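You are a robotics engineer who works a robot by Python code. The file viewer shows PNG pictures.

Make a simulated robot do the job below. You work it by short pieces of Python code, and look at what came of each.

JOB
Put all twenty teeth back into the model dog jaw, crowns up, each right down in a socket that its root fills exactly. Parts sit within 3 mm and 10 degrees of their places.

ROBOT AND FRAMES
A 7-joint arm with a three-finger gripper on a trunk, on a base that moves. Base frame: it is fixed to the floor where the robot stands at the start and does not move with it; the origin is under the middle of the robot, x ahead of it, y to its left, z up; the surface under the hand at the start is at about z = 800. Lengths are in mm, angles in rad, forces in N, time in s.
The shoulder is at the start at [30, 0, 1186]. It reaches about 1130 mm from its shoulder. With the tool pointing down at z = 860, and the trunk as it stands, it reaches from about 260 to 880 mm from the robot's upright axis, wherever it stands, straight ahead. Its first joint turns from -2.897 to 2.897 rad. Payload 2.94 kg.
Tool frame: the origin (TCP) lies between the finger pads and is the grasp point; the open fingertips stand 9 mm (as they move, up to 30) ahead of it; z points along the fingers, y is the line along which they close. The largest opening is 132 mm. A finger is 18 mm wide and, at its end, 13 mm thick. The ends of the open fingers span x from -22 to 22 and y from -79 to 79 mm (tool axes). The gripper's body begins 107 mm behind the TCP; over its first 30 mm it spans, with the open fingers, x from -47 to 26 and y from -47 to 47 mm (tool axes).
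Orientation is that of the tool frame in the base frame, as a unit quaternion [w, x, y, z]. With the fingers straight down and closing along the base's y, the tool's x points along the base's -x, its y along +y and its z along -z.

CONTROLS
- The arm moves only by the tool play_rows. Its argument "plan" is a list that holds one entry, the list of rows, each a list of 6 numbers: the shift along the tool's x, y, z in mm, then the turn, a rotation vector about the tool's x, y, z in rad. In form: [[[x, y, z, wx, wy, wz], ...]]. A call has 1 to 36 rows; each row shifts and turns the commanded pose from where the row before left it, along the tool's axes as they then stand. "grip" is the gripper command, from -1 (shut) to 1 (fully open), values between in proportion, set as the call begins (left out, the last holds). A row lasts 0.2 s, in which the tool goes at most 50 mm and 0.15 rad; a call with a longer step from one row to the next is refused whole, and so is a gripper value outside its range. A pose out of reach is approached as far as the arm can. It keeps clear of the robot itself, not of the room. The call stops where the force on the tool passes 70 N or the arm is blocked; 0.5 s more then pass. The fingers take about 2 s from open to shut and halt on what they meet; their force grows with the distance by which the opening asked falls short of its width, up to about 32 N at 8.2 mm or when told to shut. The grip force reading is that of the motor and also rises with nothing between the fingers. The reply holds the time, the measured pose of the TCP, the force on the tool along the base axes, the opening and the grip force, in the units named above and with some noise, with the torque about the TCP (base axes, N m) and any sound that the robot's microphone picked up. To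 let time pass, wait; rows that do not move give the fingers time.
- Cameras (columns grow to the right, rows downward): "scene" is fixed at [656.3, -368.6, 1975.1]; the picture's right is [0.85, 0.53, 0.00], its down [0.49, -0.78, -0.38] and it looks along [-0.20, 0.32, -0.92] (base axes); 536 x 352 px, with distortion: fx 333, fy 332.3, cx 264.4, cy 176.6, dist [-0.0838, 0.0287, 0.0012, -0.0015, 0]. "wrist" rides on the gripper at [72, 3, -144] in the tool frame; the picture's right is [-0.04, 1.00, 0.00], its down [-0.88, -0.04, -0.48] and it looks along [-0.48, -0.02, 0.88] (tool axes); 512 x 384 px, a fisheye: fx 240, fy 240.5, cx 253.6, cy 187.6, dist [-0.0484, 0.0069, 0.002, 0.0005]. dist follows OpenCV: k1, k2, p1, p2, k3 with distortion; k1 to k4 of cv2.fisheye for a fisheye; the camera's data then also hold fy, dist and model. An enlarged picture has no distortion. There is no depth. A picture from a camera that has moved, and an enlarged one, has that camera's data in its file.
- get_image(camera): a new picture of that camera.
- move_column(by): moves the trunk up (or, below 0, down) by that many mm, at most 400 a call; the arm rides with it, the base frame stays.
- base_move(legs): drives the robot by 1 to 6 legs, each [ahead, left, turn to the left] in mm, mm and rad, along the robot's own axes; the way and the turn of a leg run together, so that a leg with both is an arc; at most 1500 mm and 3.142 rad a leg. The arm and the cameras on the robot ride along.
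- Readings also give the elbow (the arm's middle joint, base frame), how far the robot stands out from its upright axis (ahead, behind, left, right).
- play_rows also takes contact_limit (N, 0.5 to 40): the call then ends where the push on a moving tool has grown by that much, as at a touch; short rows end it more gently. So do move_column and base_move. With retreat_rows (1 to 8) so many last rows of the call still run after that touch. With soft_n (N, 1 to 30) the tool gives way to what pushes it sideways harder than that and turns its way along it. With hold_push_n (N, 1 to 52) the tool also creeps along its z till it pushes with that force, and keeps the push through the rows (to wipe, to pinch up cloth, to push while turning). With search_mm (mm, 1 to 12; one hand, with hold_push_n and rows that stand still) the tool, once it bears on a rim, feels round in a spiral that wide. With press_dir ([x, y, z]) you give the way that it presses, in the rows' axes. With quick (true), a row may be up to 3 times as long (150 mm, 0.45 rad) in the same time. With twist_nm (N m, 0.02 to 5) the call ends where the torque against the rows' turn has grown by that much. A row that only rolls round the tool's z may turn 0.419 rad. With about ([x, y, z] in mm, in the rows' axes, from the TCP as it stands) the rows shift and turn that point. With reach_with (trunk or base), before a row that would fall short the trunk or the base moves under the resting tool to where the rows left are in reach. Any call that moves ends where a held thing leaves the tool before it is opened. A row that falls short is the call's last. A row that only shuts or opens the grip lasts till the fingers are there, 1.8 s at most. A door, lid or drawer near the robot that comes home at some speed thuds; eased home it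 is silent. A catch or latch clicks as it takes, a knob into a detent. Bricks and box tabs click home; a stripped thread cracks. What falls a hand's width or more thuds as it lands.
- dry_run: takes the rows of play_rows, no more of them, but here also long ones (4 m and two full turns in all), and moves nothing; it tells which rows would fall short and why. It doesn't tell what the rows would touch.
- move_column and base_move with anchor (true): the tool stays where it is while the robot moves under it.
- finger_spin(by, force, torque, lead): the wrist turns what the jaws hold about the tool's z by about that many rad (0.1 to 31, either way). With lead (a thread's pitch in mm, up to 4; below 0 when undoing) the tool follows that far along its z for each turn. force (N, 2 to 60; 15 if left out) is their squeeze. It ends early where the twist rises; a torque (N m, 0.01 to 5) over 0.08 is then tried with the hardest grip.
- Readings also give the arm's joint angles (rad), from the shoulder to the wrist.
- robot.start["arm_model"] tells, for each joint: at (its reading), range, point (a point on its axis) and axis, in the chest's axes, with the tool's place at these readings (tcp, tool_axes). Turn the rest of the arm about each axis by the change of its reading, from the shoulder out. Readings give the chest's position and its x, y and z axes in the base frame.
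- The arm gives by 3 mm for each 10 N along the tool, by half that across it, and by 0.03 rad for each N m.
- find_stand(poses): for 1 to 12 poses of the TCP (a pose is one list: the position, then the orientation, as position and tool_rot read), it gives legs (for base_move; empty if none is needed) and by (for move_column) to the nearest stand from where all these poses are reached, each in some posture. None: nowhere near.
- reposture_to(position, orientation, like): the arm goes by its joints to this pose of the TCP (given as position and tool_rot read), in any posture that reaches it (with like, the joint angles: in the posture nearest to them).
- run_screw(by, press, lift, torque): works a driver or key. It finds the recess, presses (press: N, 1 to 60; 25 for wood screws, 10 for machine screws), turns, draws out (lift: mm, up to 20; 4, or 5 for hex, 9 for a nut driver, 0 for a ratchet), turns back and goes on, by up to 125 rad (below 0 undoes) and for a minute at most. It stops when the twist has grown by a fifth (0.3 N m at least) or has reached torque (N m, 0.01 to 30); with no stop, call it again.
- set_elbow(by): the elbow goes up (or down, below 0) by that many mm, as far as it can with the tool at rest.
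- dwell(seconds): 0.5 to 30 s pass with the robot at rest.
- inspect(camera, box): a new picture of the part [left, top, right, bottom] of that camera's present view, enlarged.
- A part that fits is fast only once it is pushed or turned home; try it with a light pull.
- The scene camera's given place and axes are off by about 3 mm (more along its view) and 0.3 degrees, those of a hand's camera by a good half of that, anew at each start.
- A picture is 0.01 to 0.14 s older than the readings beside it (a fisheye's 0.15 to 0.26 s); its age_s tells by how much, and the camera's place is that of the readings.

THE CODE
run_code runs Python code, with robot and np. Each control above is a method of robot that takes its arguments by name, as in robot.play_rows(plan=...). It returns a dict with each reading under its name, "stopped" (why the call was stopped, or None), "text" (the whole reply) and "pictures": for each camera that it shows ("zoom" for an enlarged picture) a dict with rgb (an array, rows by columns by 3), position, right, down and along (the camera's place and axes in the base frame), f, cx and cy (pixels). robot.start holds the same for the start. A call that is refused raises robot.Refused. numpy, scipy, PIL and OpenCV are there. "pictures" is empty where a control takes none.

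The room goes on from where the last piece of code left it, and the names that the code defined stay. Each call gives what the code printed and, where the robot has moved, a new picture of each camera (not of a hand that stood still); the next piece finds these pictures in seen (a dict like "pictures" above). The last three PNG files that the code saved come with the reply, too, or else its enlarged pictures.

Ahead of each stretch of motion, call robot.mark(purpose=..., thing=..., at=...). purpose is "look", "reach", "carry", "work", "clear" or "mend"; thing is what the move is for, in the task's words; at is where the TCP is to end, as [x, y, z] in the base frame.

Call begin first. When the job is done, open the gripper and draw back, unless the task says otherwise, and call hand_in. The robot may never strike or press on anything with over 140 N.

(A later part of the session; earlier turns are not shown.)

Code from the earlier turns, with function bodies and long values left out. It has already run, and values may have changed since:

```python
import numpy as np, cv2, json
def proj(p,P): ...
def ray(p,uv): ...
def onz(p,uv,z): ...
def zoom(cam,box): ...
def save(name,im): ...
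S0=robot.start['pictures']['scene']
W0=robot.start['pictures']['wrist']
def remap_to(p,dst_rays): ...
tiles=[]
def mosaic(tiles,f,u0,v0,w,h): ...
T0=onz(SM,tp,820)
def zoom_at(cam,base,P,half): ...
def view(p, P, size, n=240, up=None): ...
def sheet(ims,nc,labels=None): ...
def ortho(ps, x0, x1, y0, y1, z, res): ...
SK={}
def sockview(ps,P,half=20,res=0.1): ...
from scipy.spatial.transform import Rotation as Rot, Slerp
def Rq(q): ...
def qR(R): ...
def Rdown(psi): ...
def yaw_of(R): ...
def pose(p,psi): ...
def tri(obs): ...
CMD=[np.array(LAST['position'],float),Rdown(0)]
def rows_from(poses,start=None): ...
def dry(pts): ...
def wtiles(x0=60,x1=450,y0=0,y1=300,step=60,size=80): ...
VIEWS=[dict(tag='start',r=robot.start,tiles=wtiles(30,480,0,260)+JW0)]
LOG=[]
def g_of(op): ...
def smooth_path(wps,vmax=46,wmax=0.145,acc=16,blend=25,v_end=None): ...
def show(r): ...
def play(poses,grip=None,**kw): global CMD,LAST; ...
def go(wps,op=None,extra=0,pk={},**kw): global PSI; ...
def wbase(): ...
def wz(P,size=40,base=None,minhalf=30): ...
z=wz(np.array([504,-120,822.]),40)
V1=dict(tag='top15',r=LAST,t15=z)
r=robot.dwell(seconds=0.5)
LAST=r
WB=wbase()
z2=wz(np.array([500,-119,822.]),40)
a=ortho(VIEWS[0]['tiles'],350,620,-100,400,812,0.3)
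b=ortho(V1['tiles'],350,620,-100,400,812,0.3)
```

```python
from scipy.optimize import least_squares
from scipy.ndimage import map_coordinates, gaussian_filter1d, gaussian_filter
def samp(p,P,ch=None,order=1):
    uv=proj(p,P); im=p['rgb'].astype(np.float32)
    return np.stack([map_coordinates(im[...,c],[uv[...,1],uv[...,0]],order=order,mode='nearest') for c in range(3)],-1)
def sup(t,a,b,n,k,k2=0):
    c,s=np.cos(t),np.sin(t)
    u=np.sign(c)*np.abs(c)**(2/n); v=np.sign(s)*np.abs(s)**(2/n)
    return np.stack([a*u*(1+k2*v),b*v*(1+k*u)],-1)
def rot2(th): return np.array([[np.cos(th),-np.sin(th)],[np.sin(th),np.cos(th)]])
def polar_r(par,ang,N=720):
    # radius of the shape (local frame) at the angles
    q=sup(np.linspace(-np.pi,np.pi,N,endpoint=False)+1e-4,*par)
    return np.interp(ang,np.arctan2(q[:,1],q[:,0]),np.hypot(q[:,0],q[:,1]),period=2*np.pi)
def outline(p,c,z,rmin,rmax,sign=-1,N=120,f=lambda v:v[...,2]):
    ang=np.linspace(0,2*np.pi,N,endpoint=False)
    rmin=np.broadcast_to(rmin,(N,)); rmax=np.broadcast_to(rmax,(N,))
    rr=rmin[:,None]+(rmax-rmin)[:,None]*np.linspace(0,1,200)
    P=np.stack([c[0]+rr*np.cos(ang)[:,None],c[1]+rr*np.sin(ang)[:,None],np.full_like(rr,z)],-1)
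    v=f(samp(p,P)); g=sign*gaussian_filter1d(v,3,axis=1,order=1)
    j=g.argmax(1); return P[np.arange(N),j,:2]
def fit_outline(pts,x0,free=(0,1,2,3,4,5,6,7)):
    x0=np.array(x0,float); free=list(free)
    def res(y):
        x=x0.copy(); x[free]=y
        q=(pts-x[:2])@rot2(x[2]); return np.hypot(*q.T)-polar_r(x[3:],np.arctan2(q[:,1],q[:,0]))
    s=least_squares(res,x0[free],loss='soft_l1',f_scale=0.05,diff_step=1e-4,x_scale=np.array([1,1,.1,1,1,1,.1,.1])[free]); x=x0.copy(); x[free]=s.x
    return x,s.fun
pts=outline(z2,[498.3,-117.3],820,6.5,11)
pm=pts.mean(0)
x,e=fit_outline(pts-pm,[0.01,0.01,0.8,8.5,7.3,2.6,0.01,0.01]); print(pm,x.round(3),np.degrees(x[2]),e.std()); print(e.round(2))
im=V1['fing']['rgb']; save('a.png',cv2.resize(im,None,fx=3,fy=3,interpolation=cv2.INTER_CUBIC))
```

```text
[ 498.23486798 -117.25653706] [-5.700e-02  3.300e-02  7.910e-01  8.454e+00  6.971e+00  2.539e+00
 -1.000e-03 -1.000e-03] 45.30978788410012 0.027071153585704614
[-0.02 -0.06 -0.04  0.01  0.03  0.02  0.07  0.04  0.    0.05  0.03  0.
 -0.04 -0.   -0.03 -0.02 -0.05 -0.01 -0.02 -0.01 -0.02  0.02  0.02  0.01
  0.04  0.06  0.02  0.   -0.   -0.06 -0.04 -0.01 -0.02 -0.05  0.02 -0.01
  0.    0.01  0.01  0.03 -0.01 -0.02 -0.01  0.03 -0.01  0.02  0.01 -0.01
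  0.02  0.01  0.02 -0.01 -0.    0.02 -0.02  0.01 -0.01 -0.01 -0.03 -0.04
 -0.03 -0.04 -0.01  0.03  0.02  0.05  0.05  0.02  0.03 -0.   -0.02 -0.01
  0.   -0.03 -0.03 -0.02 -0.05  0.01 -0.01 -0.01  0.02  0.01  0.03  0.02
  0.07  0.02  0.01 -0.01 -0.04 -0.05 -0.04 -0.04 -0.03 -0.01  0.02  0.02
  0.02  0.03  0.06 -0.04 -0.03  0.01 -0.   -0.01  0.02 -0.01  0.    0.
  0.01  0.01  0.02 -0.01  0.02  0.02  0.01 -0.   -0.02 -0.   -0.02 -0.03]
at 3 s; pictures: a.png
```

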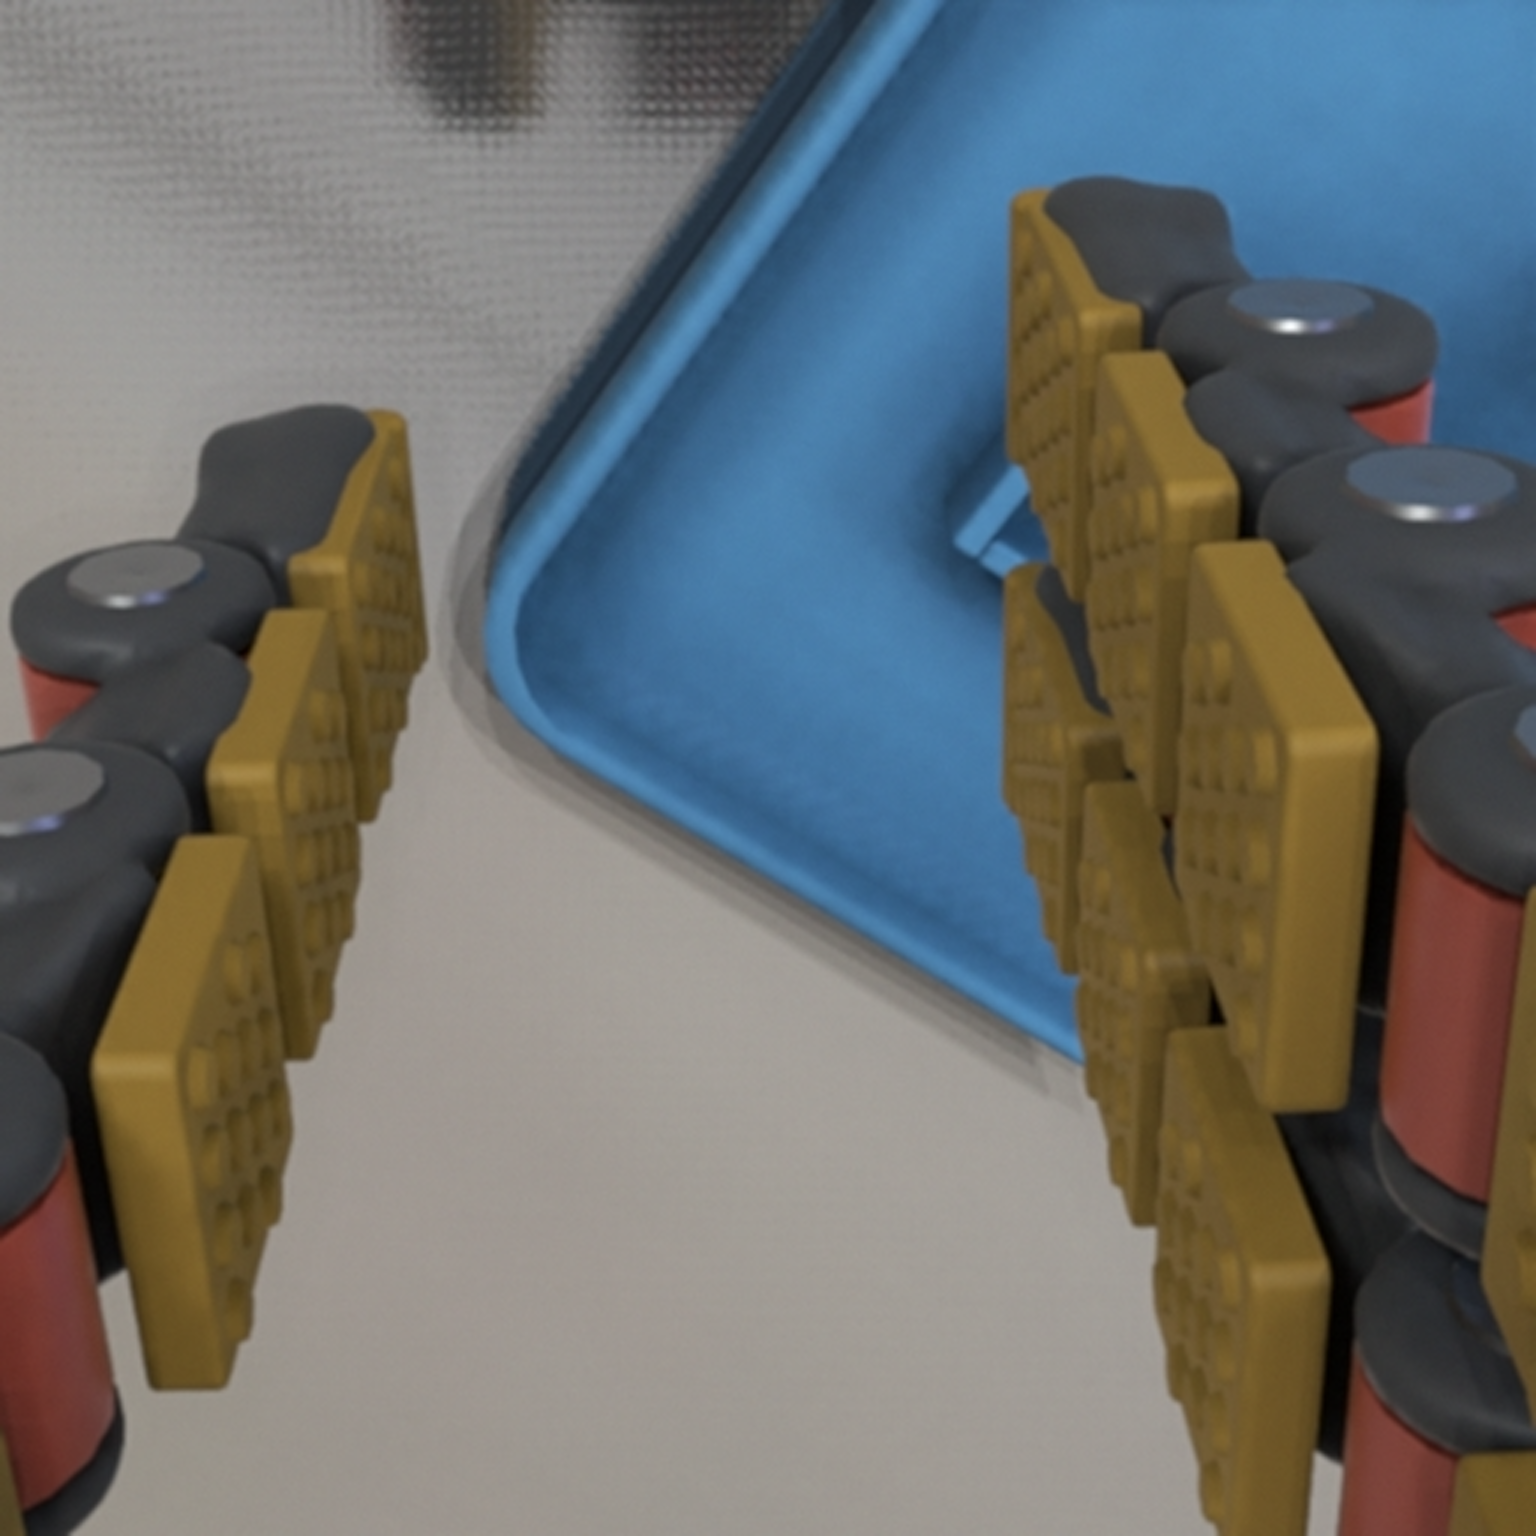

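```python
def camR(p): return np.stack([p['right'],p['down'],p['along']],1)
for r,p in((robot.start,W0),(LAST,WB)):
    Rt=Rq(r['tool_rot']); print(Rt.T@(p['position']-r['position'])); print((Rt.T@camR(p)).T.round(4))
def orthon(M):
    U,_,V=np.linalg.svd(M); return U@V
RTC=orthon(Rq(robot.start['tool_rot']).T@camR(W0)+Rq(LAST['tool_rot']).T@camR(WB))
PTC=(Rq(robot.start['tool_rot']).T@(W0['position']-robot.start['position'])+Rq(LAST['tool_rot']).T@(WB['position']-LAST['position']))/2
def in_tool(p,RTC_=None,PTC_=None):
    q=dict(p); R=RTC if RTC_ is None else RTC_
    q.update(position=PTC if PTC_ is None else PTC_,right=R[:,0],down=R[:,1],along=R[:,2]); return q
ft=in_tool(V1['fing'])
uv=(np.array([(403,411),(428,660),(1011,190),(1008,455),(1005,566),(1005,803)])+.5)/3-.5
for zz in (20,25,30): print(zz,onz(ft,uv,zz).round(1).tolist())
```

```text
[  71.68886562    4.21113438 -144.36562227]
[[-4.460e-02  9.990e-01 -7.000e-04]
 [-8.779e-01 -3.950e-02 -4.771e-01]
 [-4.767e-01 -2.070e-02  8.788e-01]]
[  72.30990808    3.95572114 -143.02436668]
[[-0.0447  0.999   0.0013]
 [-0.8788 -0.0387 -0.4757]
 [-0.4751 -0.0224  0.8796]]
20 [[13.0, -17.1, 20.0], [-4.9, -17.1, 20.0], [25.7, 22.1, 20.0], [8.2, 22.1, 20.0], [0.3, 22.0, 20.0], [-17.7, 22.2, 20.0]]
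25 [[11.2, -17.7, 25.0], [-7.2, -17.7, 25.0], [24.3, 22.6, 25.0], [6.2, 22.6, 25.0], [-1.9, 22.5, 25.0], [-20.4, 22.8, 25.0]]
30 [[9.4, -18.4, 30.0], [-9.6, -18.4, 30.0], [22.9, 23.2, 30.0], [4.3, 23.2, 30.0], [-4.1, 23.1, 30.0], [-23.2, 23.3, 30.0]]
at 3 s; pictures: none, as the robot has not moved
```

```python
def sync(): CMD[0]=np.array(LAST['position'],float)
def snap(tag):
    global WB
    WB=wbase(); V=dict(tag=tag,r={k:v for k,v in LAST.items() if k!='pictures'},base=WB,tiles=[]); VIEWS.append(V)
    Rt=Rq(LAST['tool_rot']); print('cam in tool',(Rt.T@(WB['position']-LAST['position'])).round(2))
    return V
sync()
psi=np.radians(45.3); tg=[500.2,-118.8,878]
robot.mark(purpose='reach',thing='first premolar tooth',at=tg)
r=go([tg+[psi]],op=30,extra=2)
V2=snap('pre15')
V2['t15']=wz(np.array([499,-118,815.]),40)
V2['fing']=zoom('wrist',[205,115,315,225])
V2['tiles']=wtiles(290,490,20,290)
save('a.png',cv2.resize(V2['fing']['rgb'],None,fx=3,fy=3,interpolation=cv2.INTER_CUBIC))
save('b.png',cv2.resize(V2['t15']['rgb'],None,fx=2,fy=2,interpolation=cv2.INTER_CUBIC))
```

```text
{'t': 4.4, 'stopped': None, 'position': [499.7, -119.1, 878.0], 'wrist_force': [0.3, 0.3, -0.5], 'opening': 29.5, 'grasp_force': 0.1} yaw 45.18 tilt [0. 0.] q7 -1.044 []
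cam in tool [  72.4     4.04 -143.2 ]
at 4 s; pictures: scene, wrist, a.png, b.png
```

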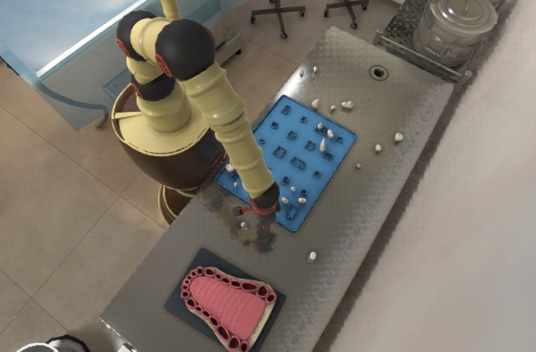

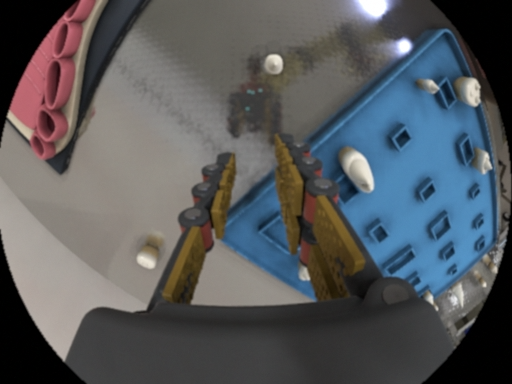

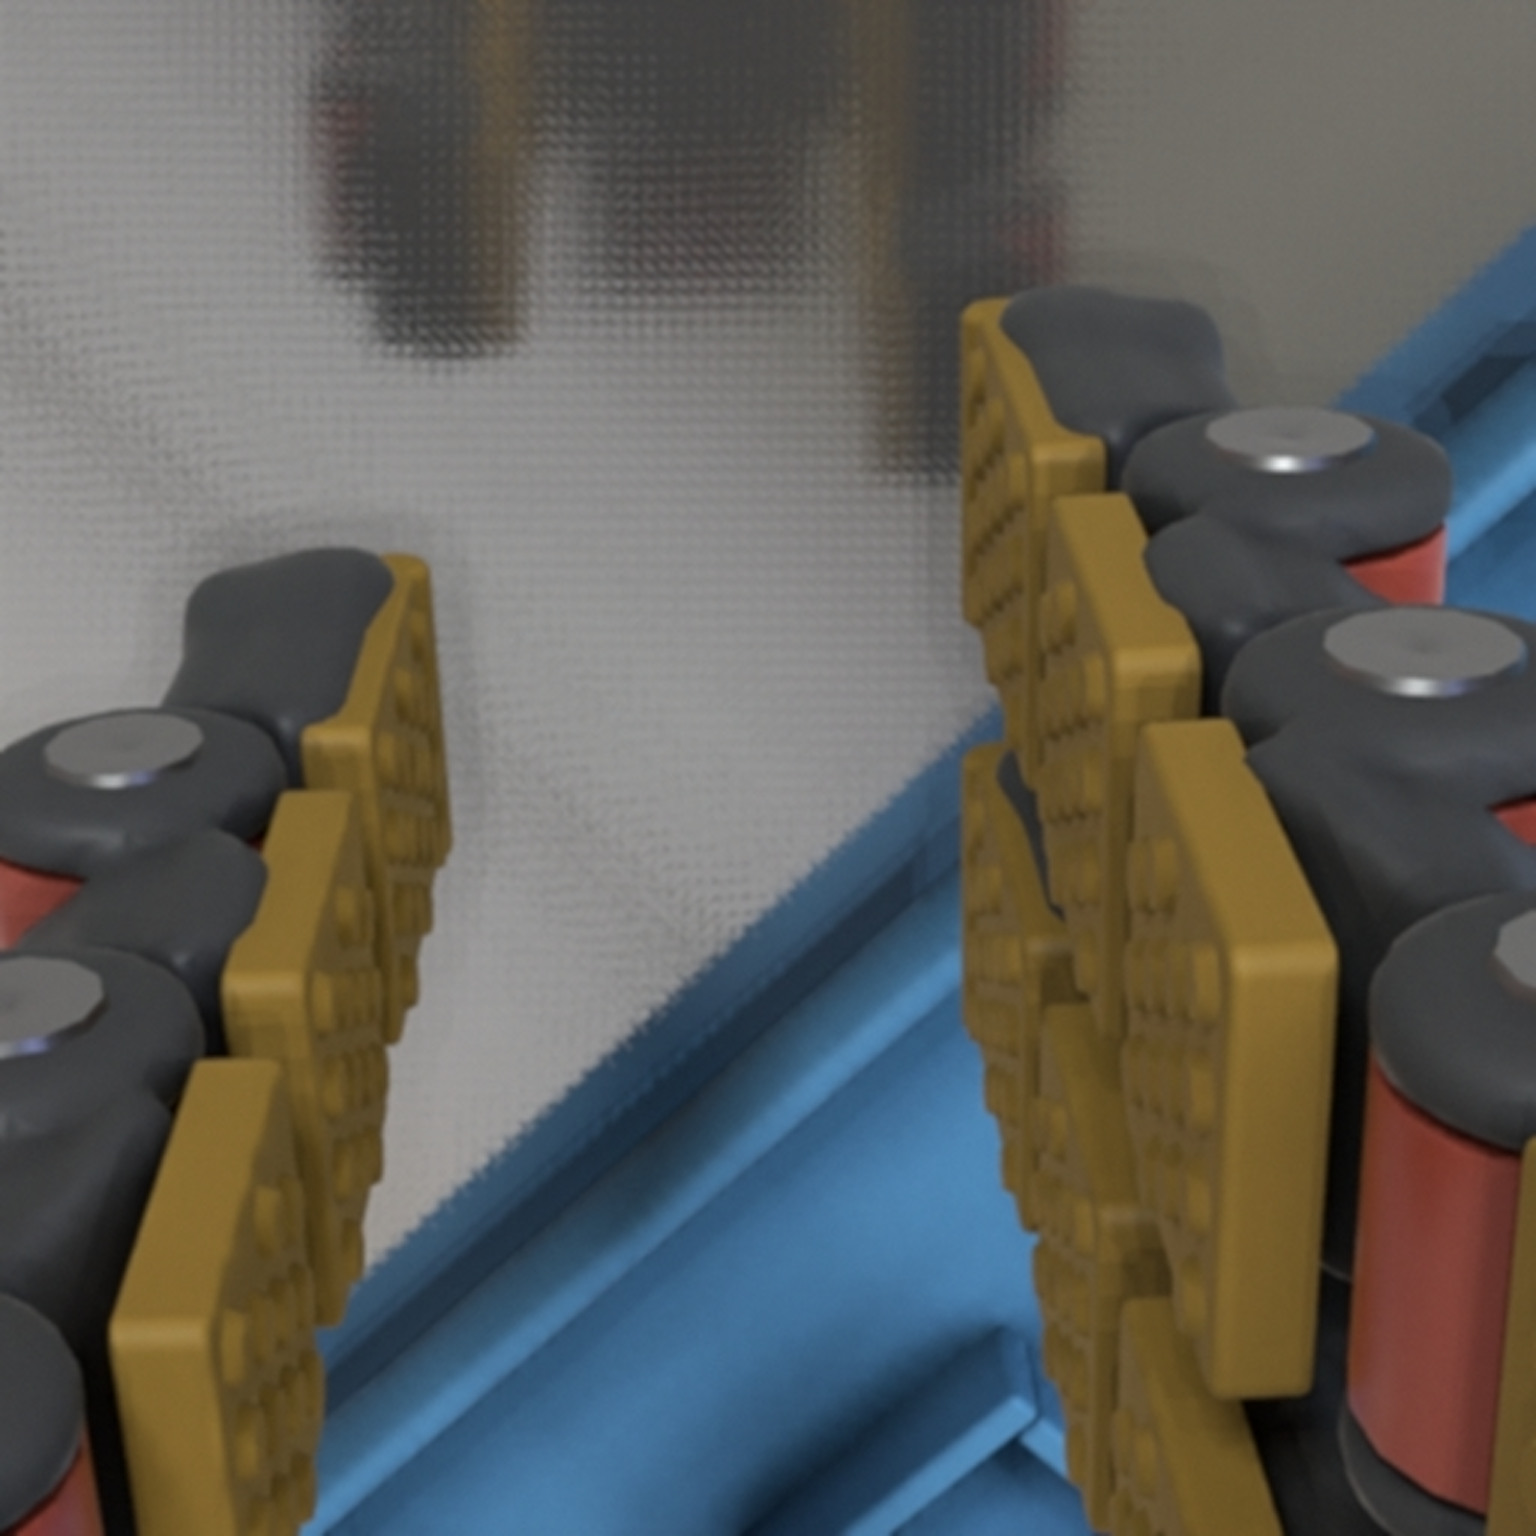

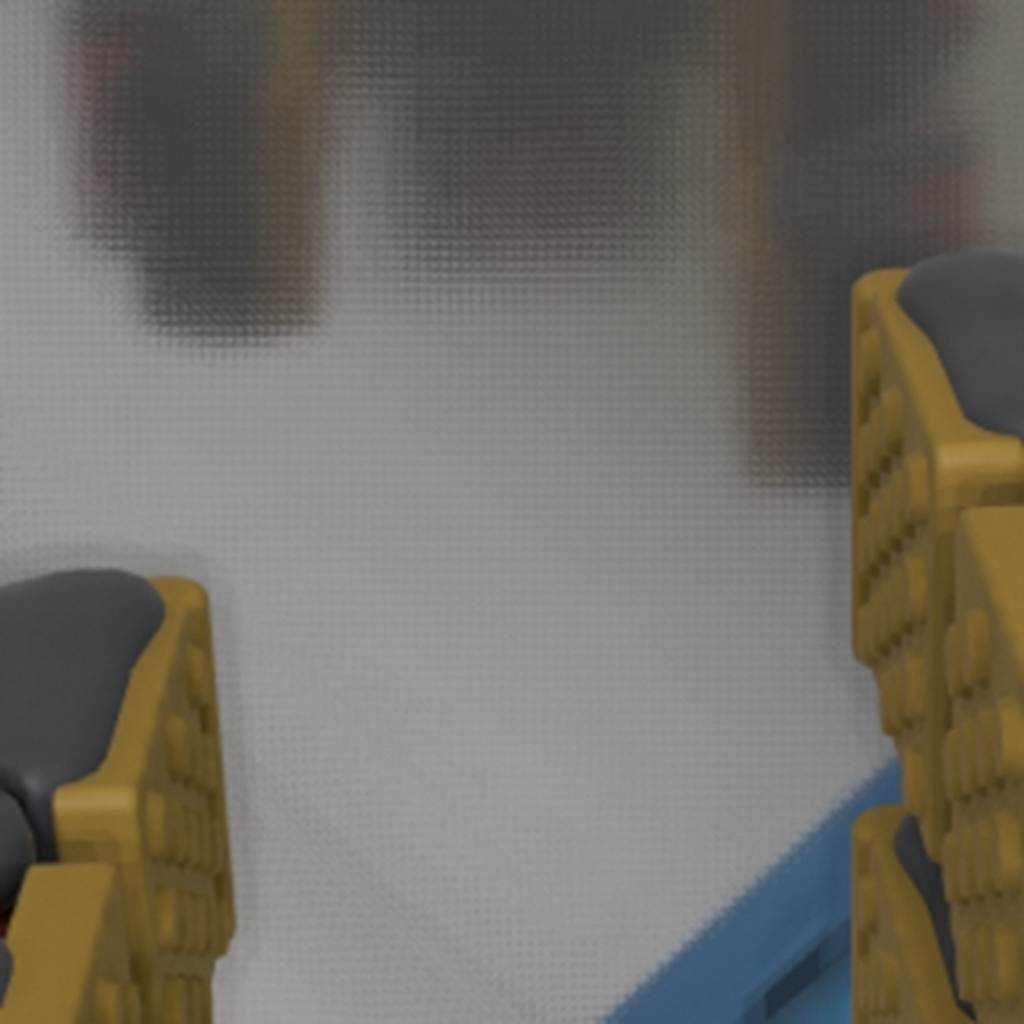

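```python
za=zoom('scene',[215,190,305,250]); zb=zoom('wrist',[240,30,305,95]); zc=zoom('scene',[205,105,365,245])
save('a.png',cv2.resize(za['rgb'],None,fx=2,fy=2,interpolation=cv2.INTER_CUBIC)); save('b.png',zb['rgb']); save('c.png',cv2.resize(zc['rgb'],None,fx=2,fy=2,interpolation=cv2.INTER_CUBIC))
print(onz(WB,[273,63],820),onz(S0,[243,224],820),WB['position'])
print(LAST['text'])
```

```text
[ 431.02665684 -159.75200607  820.        ] [ 435.57526132 -161.46397255  820.        ] [ 445.8 -167.6 1021.2]
t: 4.4
position: [499.7, -119.1, 878.0]
tool_rot: [0.0, -0.384, 0.923, 0.0]
wrist_force: [0.3, 0.3, -0.5]
mean force: [-0.44, -0.33, -0.3]
ft_torque: [0.0, -0.01, -0.01]
opening: 29.5
grasp_force: 0.1
joint angles: [0.25, 0.293, 0.611, 1.799, 0.007, 0.431, -1.044]
elbow: [288.0, -65.7, 1506.6]
joints allow a turn about the tool's z of: [4.014, -1.92]
trunk travel left (down, up): [-250.0, 290.0]
robot x, y, heading: [-1.2, 0.2, 0.0]
stands out: [558.0, 270.0, 274.0, 270.0]
chest position: [4.7, -0.8, 1184.8]
chest axes: [[1.0, 0.0, -0.0043], [0.0, 1.0, 0.0], [0.0043, 0.0, 1.0]]
at 4 s; pictures: a.png, b.png, c.png
```

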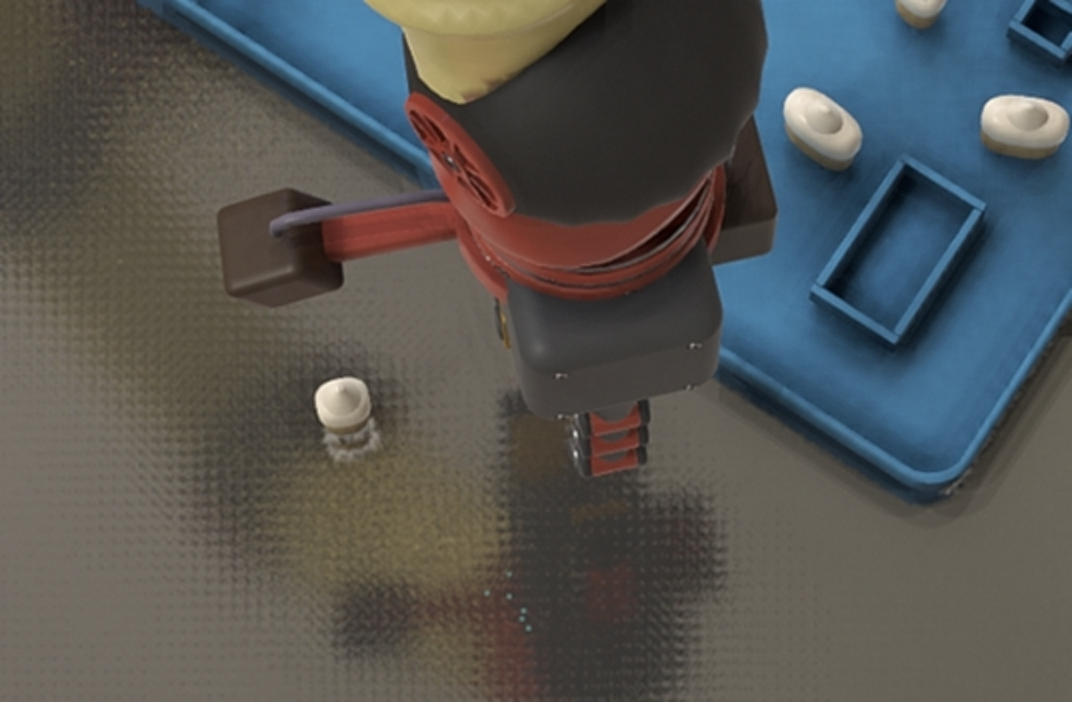

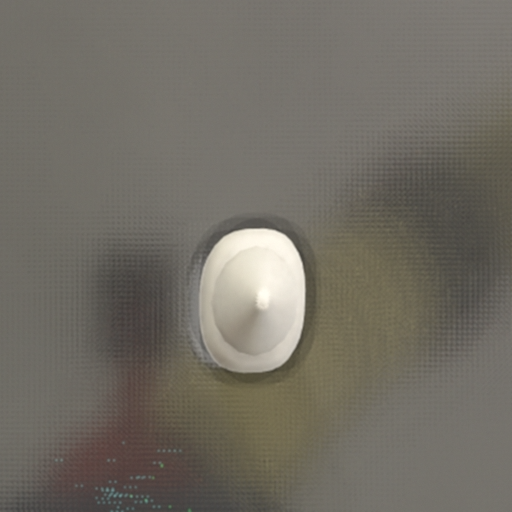

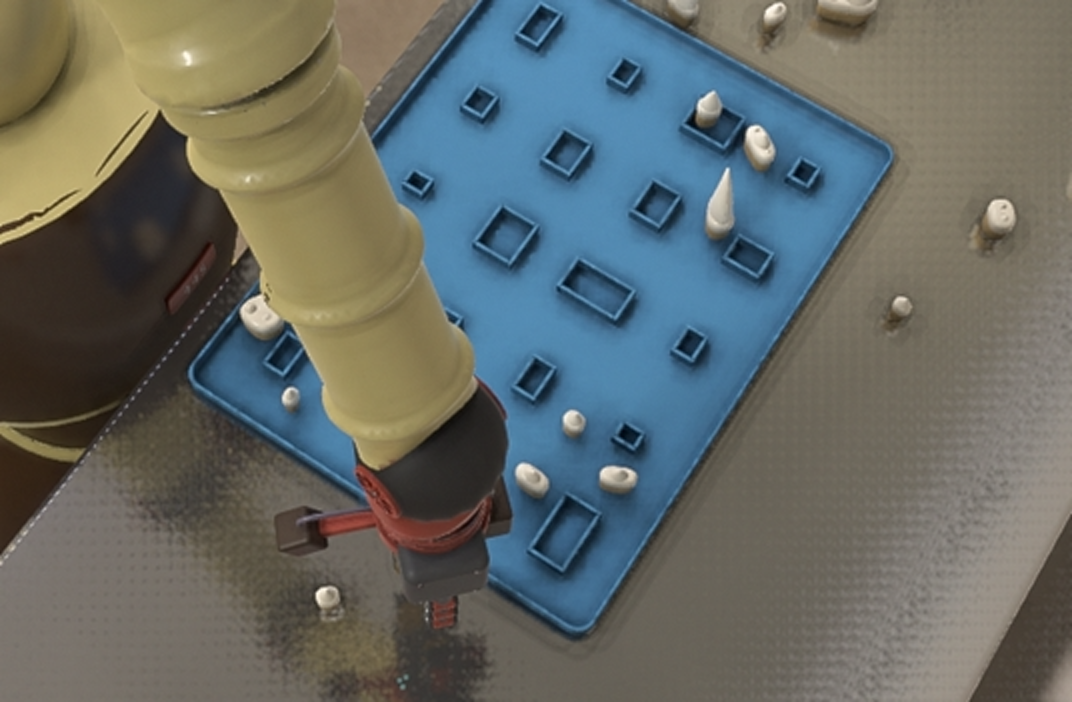

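```python
V2['t15']=zb
c=onz(zb,[252,300],820)
pts=outline(zb,c,820,6,10.5); pm=pts.mean(0)
x,e=fit_outline(pts-pm,[0.01,0.01,0.8,8.5,7.3,2.6,0.01,0.01]); print(pm+x[:2],x.round(3),np.degrees(x[2]),e.std())
Rt=Rq(LAST['tool_rot'])
c=np.r_[pm+x[:2],820]-Rt@np.array([.7,2.4,0]); print(c)
sync(); psi=x[2]; tg=[c[0],c[1],878]
robot.mark(purpose='mend',thing='first premolar tooth',at=tg)
r=go([tg+[psi]],extra=2)
V3=snap('pre15b')
V3['t15']=wz(np.r_[c[:2],815.],40)
V3['tiles']=wtiles(290,490,20,290)
save('b.png',cv2.resize(V3['t15']['rgb'],None,fx=2,fy=2,interpolation=cv2.INTER_CUBIC))
```

```text
[ 431.38511967 -158.41458616] [0.11  0.055 0.759 8.54  7.21  2.524 0.009 0.013] 43.48178008726049 0.03254495359628392
[ 433.58087476 -159.60985165  820.        ]
{'t': 5.9, 'stopped': None, 'position': [433.9, -157.5, 880.3], 'wrist_force': [0.8, -0.5, 0.1], 'opening': 29.5, 'grasp_force': 0.0} yaw 43.43 tilt [-0.15  0.06] q7 -1.133 []
cam in tool [  71.74    2.87 -141.91]
at 6 s; pictures: scene, wrist, b.png
```

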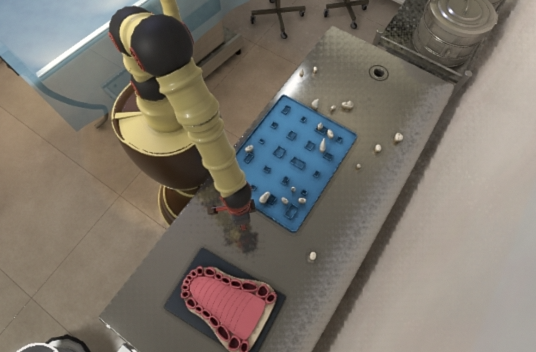

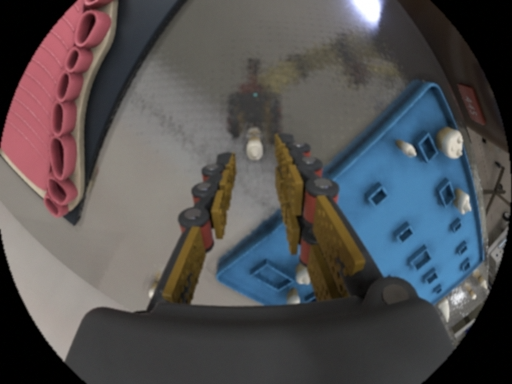

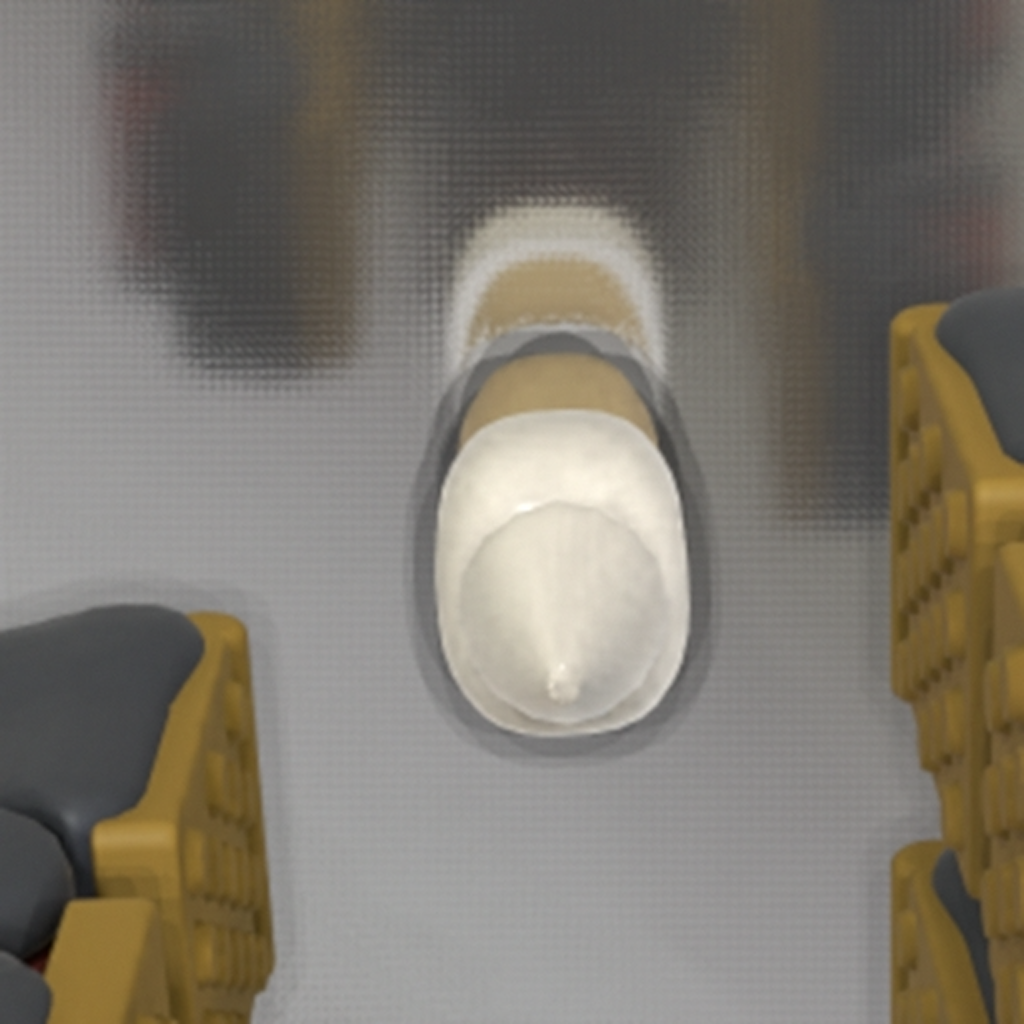

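```python
A=ortho(VIEWS[0]['tiles'],250,620,-100,400,812,0.3)
# holders: inner rectangles in the start view ortho (px: l,t,r,b)
hp=[(160,163,212,208),(458,152,521,240),(1080,190,1119,239),(1326,182,1484,267),(430,440,529,515),(744,406,828,570),(1045,473,1136,524),(1350,474,1439,540),(134,728,199,776),(421,725,520,799),(716,721,837,822),(1053,751,1108,815),(1364,764,1409,819),(762,182,826,230)]
HL=[]
for l,t,r_,b in hp:
    HL.append([620-(t+b)/2*.3,400-(l+r_)/2*.3,(b-t)/2*.3,(r_-l)/2*.3])
HL=np.array(HL); TH=np.radians(-1.2)
def best_tile(tiles,P,rad):
    best=None
    c=np.array([P+[a*rad,b*rad,0] for a in(-1,1) for b in(-1,1)])
    for p in tiles:
        uv=proj(p,c); h,w=p['rgb'].shape[:2]
        m=min(uv.min(),w-uv[:,0].max(),h-uv[:,1].max())
        if m>2 and (best is None or p['f']>best['f']): best=p
    return best
def patch(tiles,c,z,hx,hy,th,res=0.1):
    u=np.arange(-hx,hx+res/2,res); v=np.arange(-hy,hy+res/2,res)
    U,V=np.meshgrid(u,v,indexing='ij'); q=np.stack([U,V],-1)@rot2(th).T+c
    P=np.concatenate([q,np.full(U.shape+(1,),z)],-1); acc=0;W=0
    for p in tiles:
        uv=proj(p,P[::20,::20]); h,w=p['rgb'].shape[:2]
        if not((uv[...,0]>0)&(uv[...,0]<w)&(uv[...,1]>0)&(uv[...,1]<h)).any(): continue
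        im,wt=remap_to(p,(P-p['position'])/1000); wt=wt*(p['f']/1000)**4
        acc=acc+im*wt[...,None]; W=W+wt
    if np.isscalar(W): return None,u,v
    return acc/np.maximum(W,1e-9)[...,None],u,v
def holder(tiles,H,rng=8):
    im,u,v=patch(tiles,H[:2],812,H[2]+rng+4,H[3]+rng+4,TH)
    if im is None: return None
    blue=(im[...,2]-im[...,0]>0.3*im[...,2])&(im[...,2]>15)
    g=np.log(im[...,2]+10)
    gx=gaussian_filter(g,2.5,order=(1,0)); gy=gaussian_filter(g,2.5,order=(0,1))
    nx,ny=int(round(H[2]*10)),int(round(H[3]*10)); cx,cy=len(u)//2,len(v)//2
    gx=cv2.blur(gx,(int(1.5*ny)|1,1)); gy=cv2.blur(gy,(1,int(1.5*nx)|1))
    R=rng*10; sl=lambda a,i,j:a[cx+i-R:cx+i+R+1,cy+j-R:cy+j+R+1]
    f=lambda a:np.sqrt(np.clip(a,0,None))
    S=f(sl(gx,nx,0))+f(-sl(gx,-nx,0))+f(sl(gy,0,ny))+f(-sl(gy,0,-ny))
    i,j=np.unravel_index(S.argmax(),S.shape); i+=cx-R; j+=cy-R
    if blue[i-nx-20:i+nx+20,j-ny-20:j+ny+20].mean()<0.985: return None
    def pk(a,c): k=c-7+np.argmax(a[c-7:c+8]); return k
    e=[pk(gx[:,j],i+nx),pk(-gx[:,j],i-nx),pk(gy[i],j+ny),pk(-gy[i],j-ny)]
    c=H[:2]+rot2(TH)@np.array([(u[e[0]]+u[e[1]])/2,(v[e[2]]+v[e[3]])/2])
    return np.r_[c,(u[e[0]]-u[e[1]])/2,(v[e[2]]-v[e[3]])/2]
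VS=dict(tag='scene',tiles=tiles)
for V in VIEWS+[VS]:
    V['H']=[holder(V['tiles'],H) for H in HL]
    print(V['tag']); print([None if h is None else (h-H).round(1).tolist() for h,H in zip(V['H'],HL)])
```

```text
start
[[0.4, 0.4, 0.2, 0.5], [0.6, -0.5, 0.3, 0.3], [0.4, 0.4, -0.1, 0.1], [0.4, 0.9, 0.2, 0.4], [-0.2, -0.2, 0.0, 0.4], [-0.0, 0.6, -0.0, 0.4], [0.2, 0.5, -0.1, 0.3], [-0.1, 0.0, 0.5, 0.3], [-0.4, 0.2, -0.3, 0.2], [-0.4, -0.1, 0.4, 0.4], [-0.5, 0.4, 0.4, 0.4], [0.0, 0.1, 0.4, 0.3], [-0.5, 0.4, 0.4, 0.3], None]
top15
[[-2.4, 2.2, 0.2, 0.3], [-2.0, 1.3, 0.4, 0.4], [-2.4, 1.2, 0.0, 0.1], None, [-3.5, 1.3, 0.2, 0.3], [-3.3, 1.5, 0.2, 0.3], [-3.1, 1.2, 0.1, 0.3], [-2.4, 0.4, -0.3, 0.5], [-3.9, 1.9, -0.2, -0.2], [-3.9, 1.4, 0.5, 0.2], [-4.0, 1.5, 0.5, 0.2], [-3.5, 0.9, 0.4, 0.2], [-3.9, 0.8, 0.4, 0.3], [-1.9, 1.2, -0.3, 0.4]]
pre15
[None, None, None, None, None, [-1.1, 3.5, 0.1, 0.3], [-1.0, 2.7, -0.0, 0.3], None, [-2.5, 4.7, -0.3, -0.5], [-2.5, 3.9, 0.4, 0.2], [-2.5, 3.6, 0.5, 0.2], [-2.0, 2.6, 0.4, 0.2], [-2.5, 1.9, 0.3, 0.5], None]
pre15b
[None, None, None, None, None, None, None, None, [-1.7, 5.7, -0.4, -0.3], [-1.4, 4.8, 0.1, 0.2], [-1.3, 4.4, 0.0, 0.2], [-1.1, 3.6, 0.4, 0.2], [-1.3, 3.1, 0.1, 0.4], None]
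scene
[[1.9, -8.0, 0.3, -0.4], [2.1, -8.4, 0.3, -0.3], [2.2, -6.6, -0.2, -0.1], [2.7, -5.1, 0.1, 0.5], None, None, [3.2, -7.1, -0.2, -0.0], None, None, None, None, [4.5, -7.7, 0.2, 0.1], [4.4, -5.9, 0.2, 0.2], [2.3, -8.2, -0.4, 0.3]]
at 6 s; pictures: none, as the robot has not moved
```

```python
def camray(p,uv): # unit ray in camera axes
    return ray(p,uv)@camR(p)
FING=[]
def addf(p,uvs,op,scale=1):
    uv=(np.array(uvs,float)+.5)/scale-.5
    FING.append((op,camray(p,uv)))
addf(V1['fing'],[(403,411),(428,660),(1011,190),(1008,455),(1005,566),(1005,803)],39.6,3)
addf(V2['fing'],[(427,555),(453,850),(963,301),(962,622),(962,748),(965,1032)],29.5,3)
zs=[z for z in VIEWS[0]['tiles']]
for P in ([9,-66,9],[13,66,9]):
    Pw=Rq(robot.start['tool_rot'])@np.array(P)+robot.start['position']
ft_=[]
q0=dict(position=PTC,right=RTC[:,0],down=RTC[:,1],along=RTC[:,2])
tl=[in_tool(z) for z in VIEWS[0]['tiles']]
a=ortho(tl,-30,30,-80,-50,9,0.06); b=ortho(tl,-30,30,55,85,9,0.06)
save('a.png',np.hstack([b[:1000,:500],a[:1000,:500]]))
```

```text
at 6 s; pictures: a.png
```

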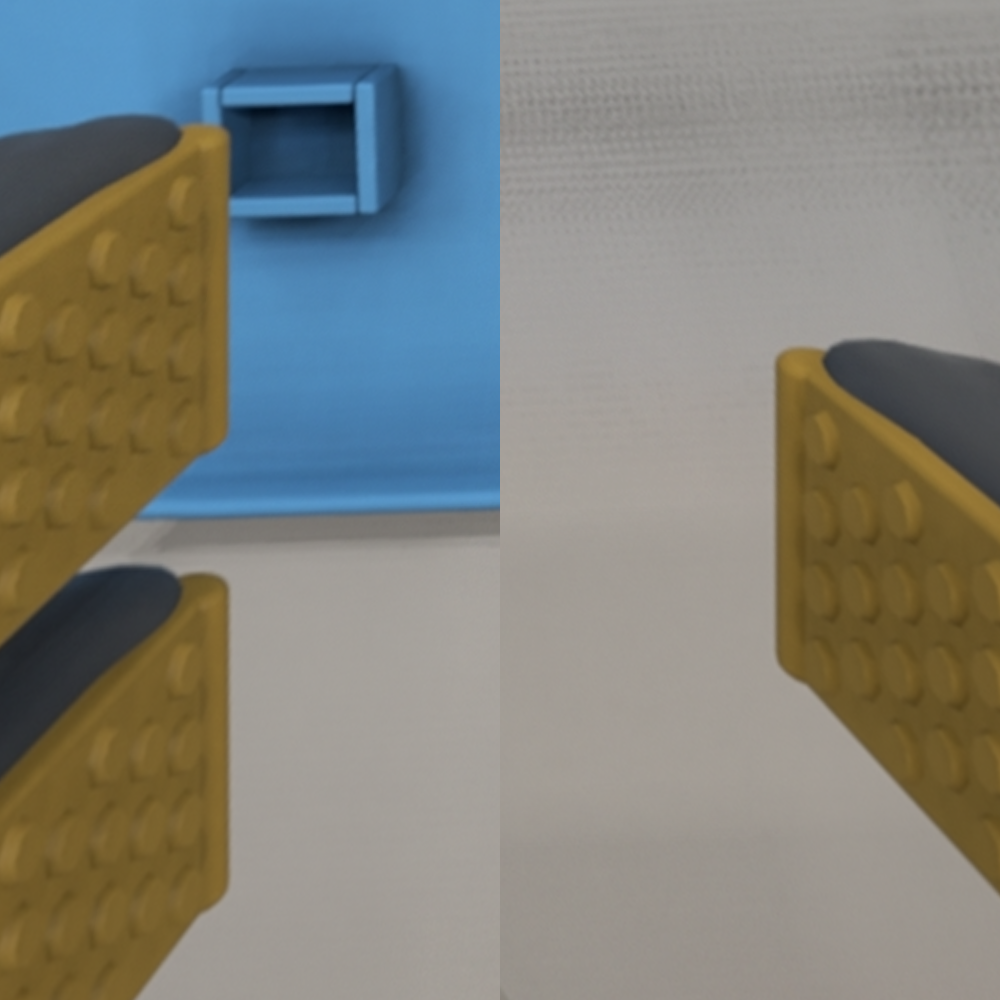

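```python
def tp_(x,y,z): 
    d=np.array([x,y,z])-PTC; d/=np.linalg.norm(d); return d@RTC
FING.append((132.,np.array([tp_(9.1,-66.6,9),tp_(-10.6,-66.6,9),tp_(22.5,71.3,9),tp_(3.2,71.3,9),tp_(-4.4,71.3,9),tp_(-24.6,71.3,9)])))
def rv(v): return Rot.from_rotvec(v).as_matrix()
def cam0(V): p=V['tiles'][0]; return p['position'],orthon(camR(p))
allV=VIEWS+[VS]
OBS=[]
for vi,V in enumerate(allV):
    o,R=cam0(V)
    for k,h in enumerate(V['H']):
        if h is None or abs(h[2]-HL[k,2]-.2)>0.45 or abs(h[3]-HL[k,3]-.3)>.45: continue
        d=np.r_[h[:2],812]-o; OBS.append((vi,k,d@R/np.linalg.norm(d)))
nH=len(HL); nV=len(allV)
def unpack(x):
    return x[:6],x[6],x[7:7+2*nH].reshape(-1,2),x[7+2*nH:7+2*nH+6*nV].reshape(-1,6),x[7+2*nH+6*nV:]
def campose(V,he,dv,wrist=True):
    o,R=cam0(V)
    if wrist: o=o+R@RTC.T@he[:3]; R=R@RTC.T@rv(he[3:])@RTC
    return o+dv[:3],rv(dv[3:])@R
def res(x,sp=0.7,sr=0.0015):
    he,zh,Hc,dv,fz=unpack(x); out=[]
    cp=[campose(V,he,dv[i],i<nV-1) for i,V in enumerate(allV)]
    for vi,k,d in OBS:
        o,R=cp[vi]; v=np.r_[Hc[k],zh]-o; D=np.linalg.norm(v)
        out+=list(np.cross(v,R@d)/(0.12 if vi<nV-1 else .25))
    for i in range(nV-1): out+=list(dv[i,:3]/sp)+list(dv[i,3:]/sr)
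    out+=list(dv[-1,:3]/4)+list(dv[-1,3:]/0.005)
    out+=list(he[:3]/[2,2,.01])+list(he[3:]/0.004)
    o=PTC+he[:3]; R=rv(he[3:])@RTC
    for j,(op,ds) in enumerate(FING):
        h=op/2+fz[3]; w=fz[4]; s=fz[5]
        for d,P in zip(ds,[(w,-h),(-w,-h),(s+w,h),(s-w,h),(-s+w,h),(-s-w,h)]):
            out+=list(np.cross(np.r_[P,fz[j]]-o,R@d)/0.2)
    return np.array(out)
x0=np.r_[np.zeros(6),812,HL[:,:2].ravel(),np.zeros(6*nV),25,25,4,.3,9,13]
s=least_squares(res,x0,loss='soft_l1'); he,zh,Hc,dv,fz=unpack(s.x)
print(he[:3].round(2),np.degrees(he[3:]).round(2),zh,fz.round(2)); print(np.c_[dv[:,:3],np.degrees(dv[:,3:])].round(2)); print(np.sqrt((s.fun[:3*len(OBS)]**2).mean()),len(OBS), s.fun[-54:].round(1))
```

```text
[-1.87 -2.44  0.  ] [ 0.   -0.04 -0.01] 817.164065188218 [25.   24.66  3.13  0.32  9.29 13.17]
[[-0.39 -0.29 -0.53  0.    0.    0.02]
 [ 0.8   0.14  0.63 -0.    0.03  0.  ]
 [-0.47  0.23 -0.2   0.02 -0.03 -0.01]
 [ 0.23 -0.12  0.06  0.   -0.01 -0.01]
 [-0.55  0.92  3.85  0.12  0.13 -0.14]]
0.35111770011935867 37 [ 0.2 -0.6 -0.   0.2  0.3  0.1 -0.3 -0.7 -0.  -0.4  1.7 -0.4  0.   0.1
  0.  -1.   0.1 -0.5 -0.2 -0.3 -0.1 -0.3  1.  -0.1  0.2 -0.5  0.1  0.6
  0.1  0.2  0.6  0.1  0.3 -0.1 -0.7  0.   0.   1.   0.5  0.  -0.6 -0.3
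  0.1 -0.1  0.1  0.1 -0.   0.   0.1  1.8 -0.8  0.  -1.7  0.7]
at 6 s; pictures: none, as the robot has not moved
```

```python
HE=np.array([-1.87,-2.44,5.5]); HER=rv(he[3:])
PTC2=PTC+HE; RTC2=HER@RTC
def fix(p,dv=None):
    q=dict(p); R=orthon(camR(p)); o=p['position']+R@RTC.T@HE; R=R@RTC.T@RTC2
    if dv is not None: o=o+dv[:3]; R=rv(dv[3:])@R
    q.update(position=o,right=R[:,0],down=R[:,1],along=R[:,2]); return q
def tool_of(q):
    Rt=camR(q)@RTC2.T; return q['position']-Rt@PTC2,Rt
def intool(p): return in_tool(p,RTC2,PTC2)
cmd=np.array(robot.start['position'],float)
cmds=[cmd.copy()]
starts=[np.array(robot.start['position']),np.array(VIEWS[1]['r']['position']),np.array(VIEWS[2]['r']['position'])]
for s_,l in zip(starts,LOG): cmd=cmd+l[0]-s_; cmds.append(cmd.copy())
for i,V in enumerate(VIEWS):
    V['dv']=dv[i].copy()
    pt,Rt=tool_of(fix(V['tiles'][0],dv[i])); pc,_=tool_of(fix(V['tiles'][0]))
    print(V['tag'],pt.round(2),'reading-true',(V['r']['position']-pt).round(2),'cam-true',(pc-pt).round(2),'cmd-true',(cmds[i]-pt).round(2),np.degrees(Rt[:2,2]).round(2),np.degrees(yaw_of(Rt)).round(2))
SDV=dv[-1].copy(); SDV[2]-=5.5
def fixs(p):
    q=dict(p); R=rv(SDV[3:])@orthon(camR(p)); q.update(position=p['position']+SDV[:3],right=R[:,0],down=R[:,1],along=R[:,2]); return q
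a=fix(V2['t15'],V2['dv']); b=fix(V3['t15'],V3['dv'])
print('tip',tri([(a['position'],ray(a,[262,300])),(b['position'],ray(b,[281.5,341.5]))]))
for z in(818,820,822):
  pts=outline(a,onz(a,[252,300],z),z,6,10.5); pm=pts.mean(0)
  x,e=fit_outline(pts-pm,[0.01,0.01,0.8,8.5,7.3,2.6,0.01,0.01]); print(pm+x[:2],x.round(3),np.degrees(x[2]),e.std())
# side views of the tray's teeth
ims=[]
for V in VIEWS[1:]:
    for i in (12,13,11,10):
        ts=[fix(t,V['dv']) for t in V['tiles']]; P=np.r_[T0[i][:2]+[-2,3],817]
        t=best_tile(ts,P,10)
        ims.append(view(t,P,60,400)['rgb'] if t is not None else np.zeros((400,400,3),np.uint8))
save('a.png',sheet(ims,4))
```

```text
start [ 502.14   -2.49 1053.1 ] reading-true [-0.04 -0.01 -0.2 ] cam-true [0.4  0.26 0.53] cmd-true [-0.04 -0.01 -0.2 ] [-0.07 -0.06] 0.02
top15 [557.82 -84.04 901.87] reading-true [-0.52  0.34  0.13] cam-true [-0.73 -0.13 -0.6 ] cmd-true [ 0.24  1.9  -1.87] [-0.12 -0.22] 35.02
pre15 [ 499.22 -118.91  877.48] reading-true [ 0.48 -0.19  0.52] cam-true [ 0.39 -0.26  0.16] cmd-true [ 1.75  1.66 -1.48] [0.1  0.11] 45.18
pre15b [ 434.82 -158.19  878.49] reading-true [-0.92  0.69  1.81] cam-true [-0.27  0.12 -0.08] cmd-true [ 0.03  0.44 -2.49] [-0.28  0.12] 43.43
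tip (array([ 434.6943895 , -158.64278065,  835.89226135]), [np.float64(0.006832049426172878), np.float64(0.006832049426163613)])
[ 434.42223942 -158.58644522] [0.102 0.056 0.76  8.383 7.077 2.526 0.009 0.013] 43.518095360602274 0.03262667451201773
[ 434.5647853  -158.67862856] [0.101 0.056 0.759 8.3   7.005 2.52  0.009 0.013] 43.51458031395415 0.03140696008609112
[ 434.7067176  -158.76913675] [0.093 0.056 0.76  8.212 6.933 2.528 0.009 0.012] 43.53161108609497 0.09774047711329956
at 6 s; pictures: a.png
```

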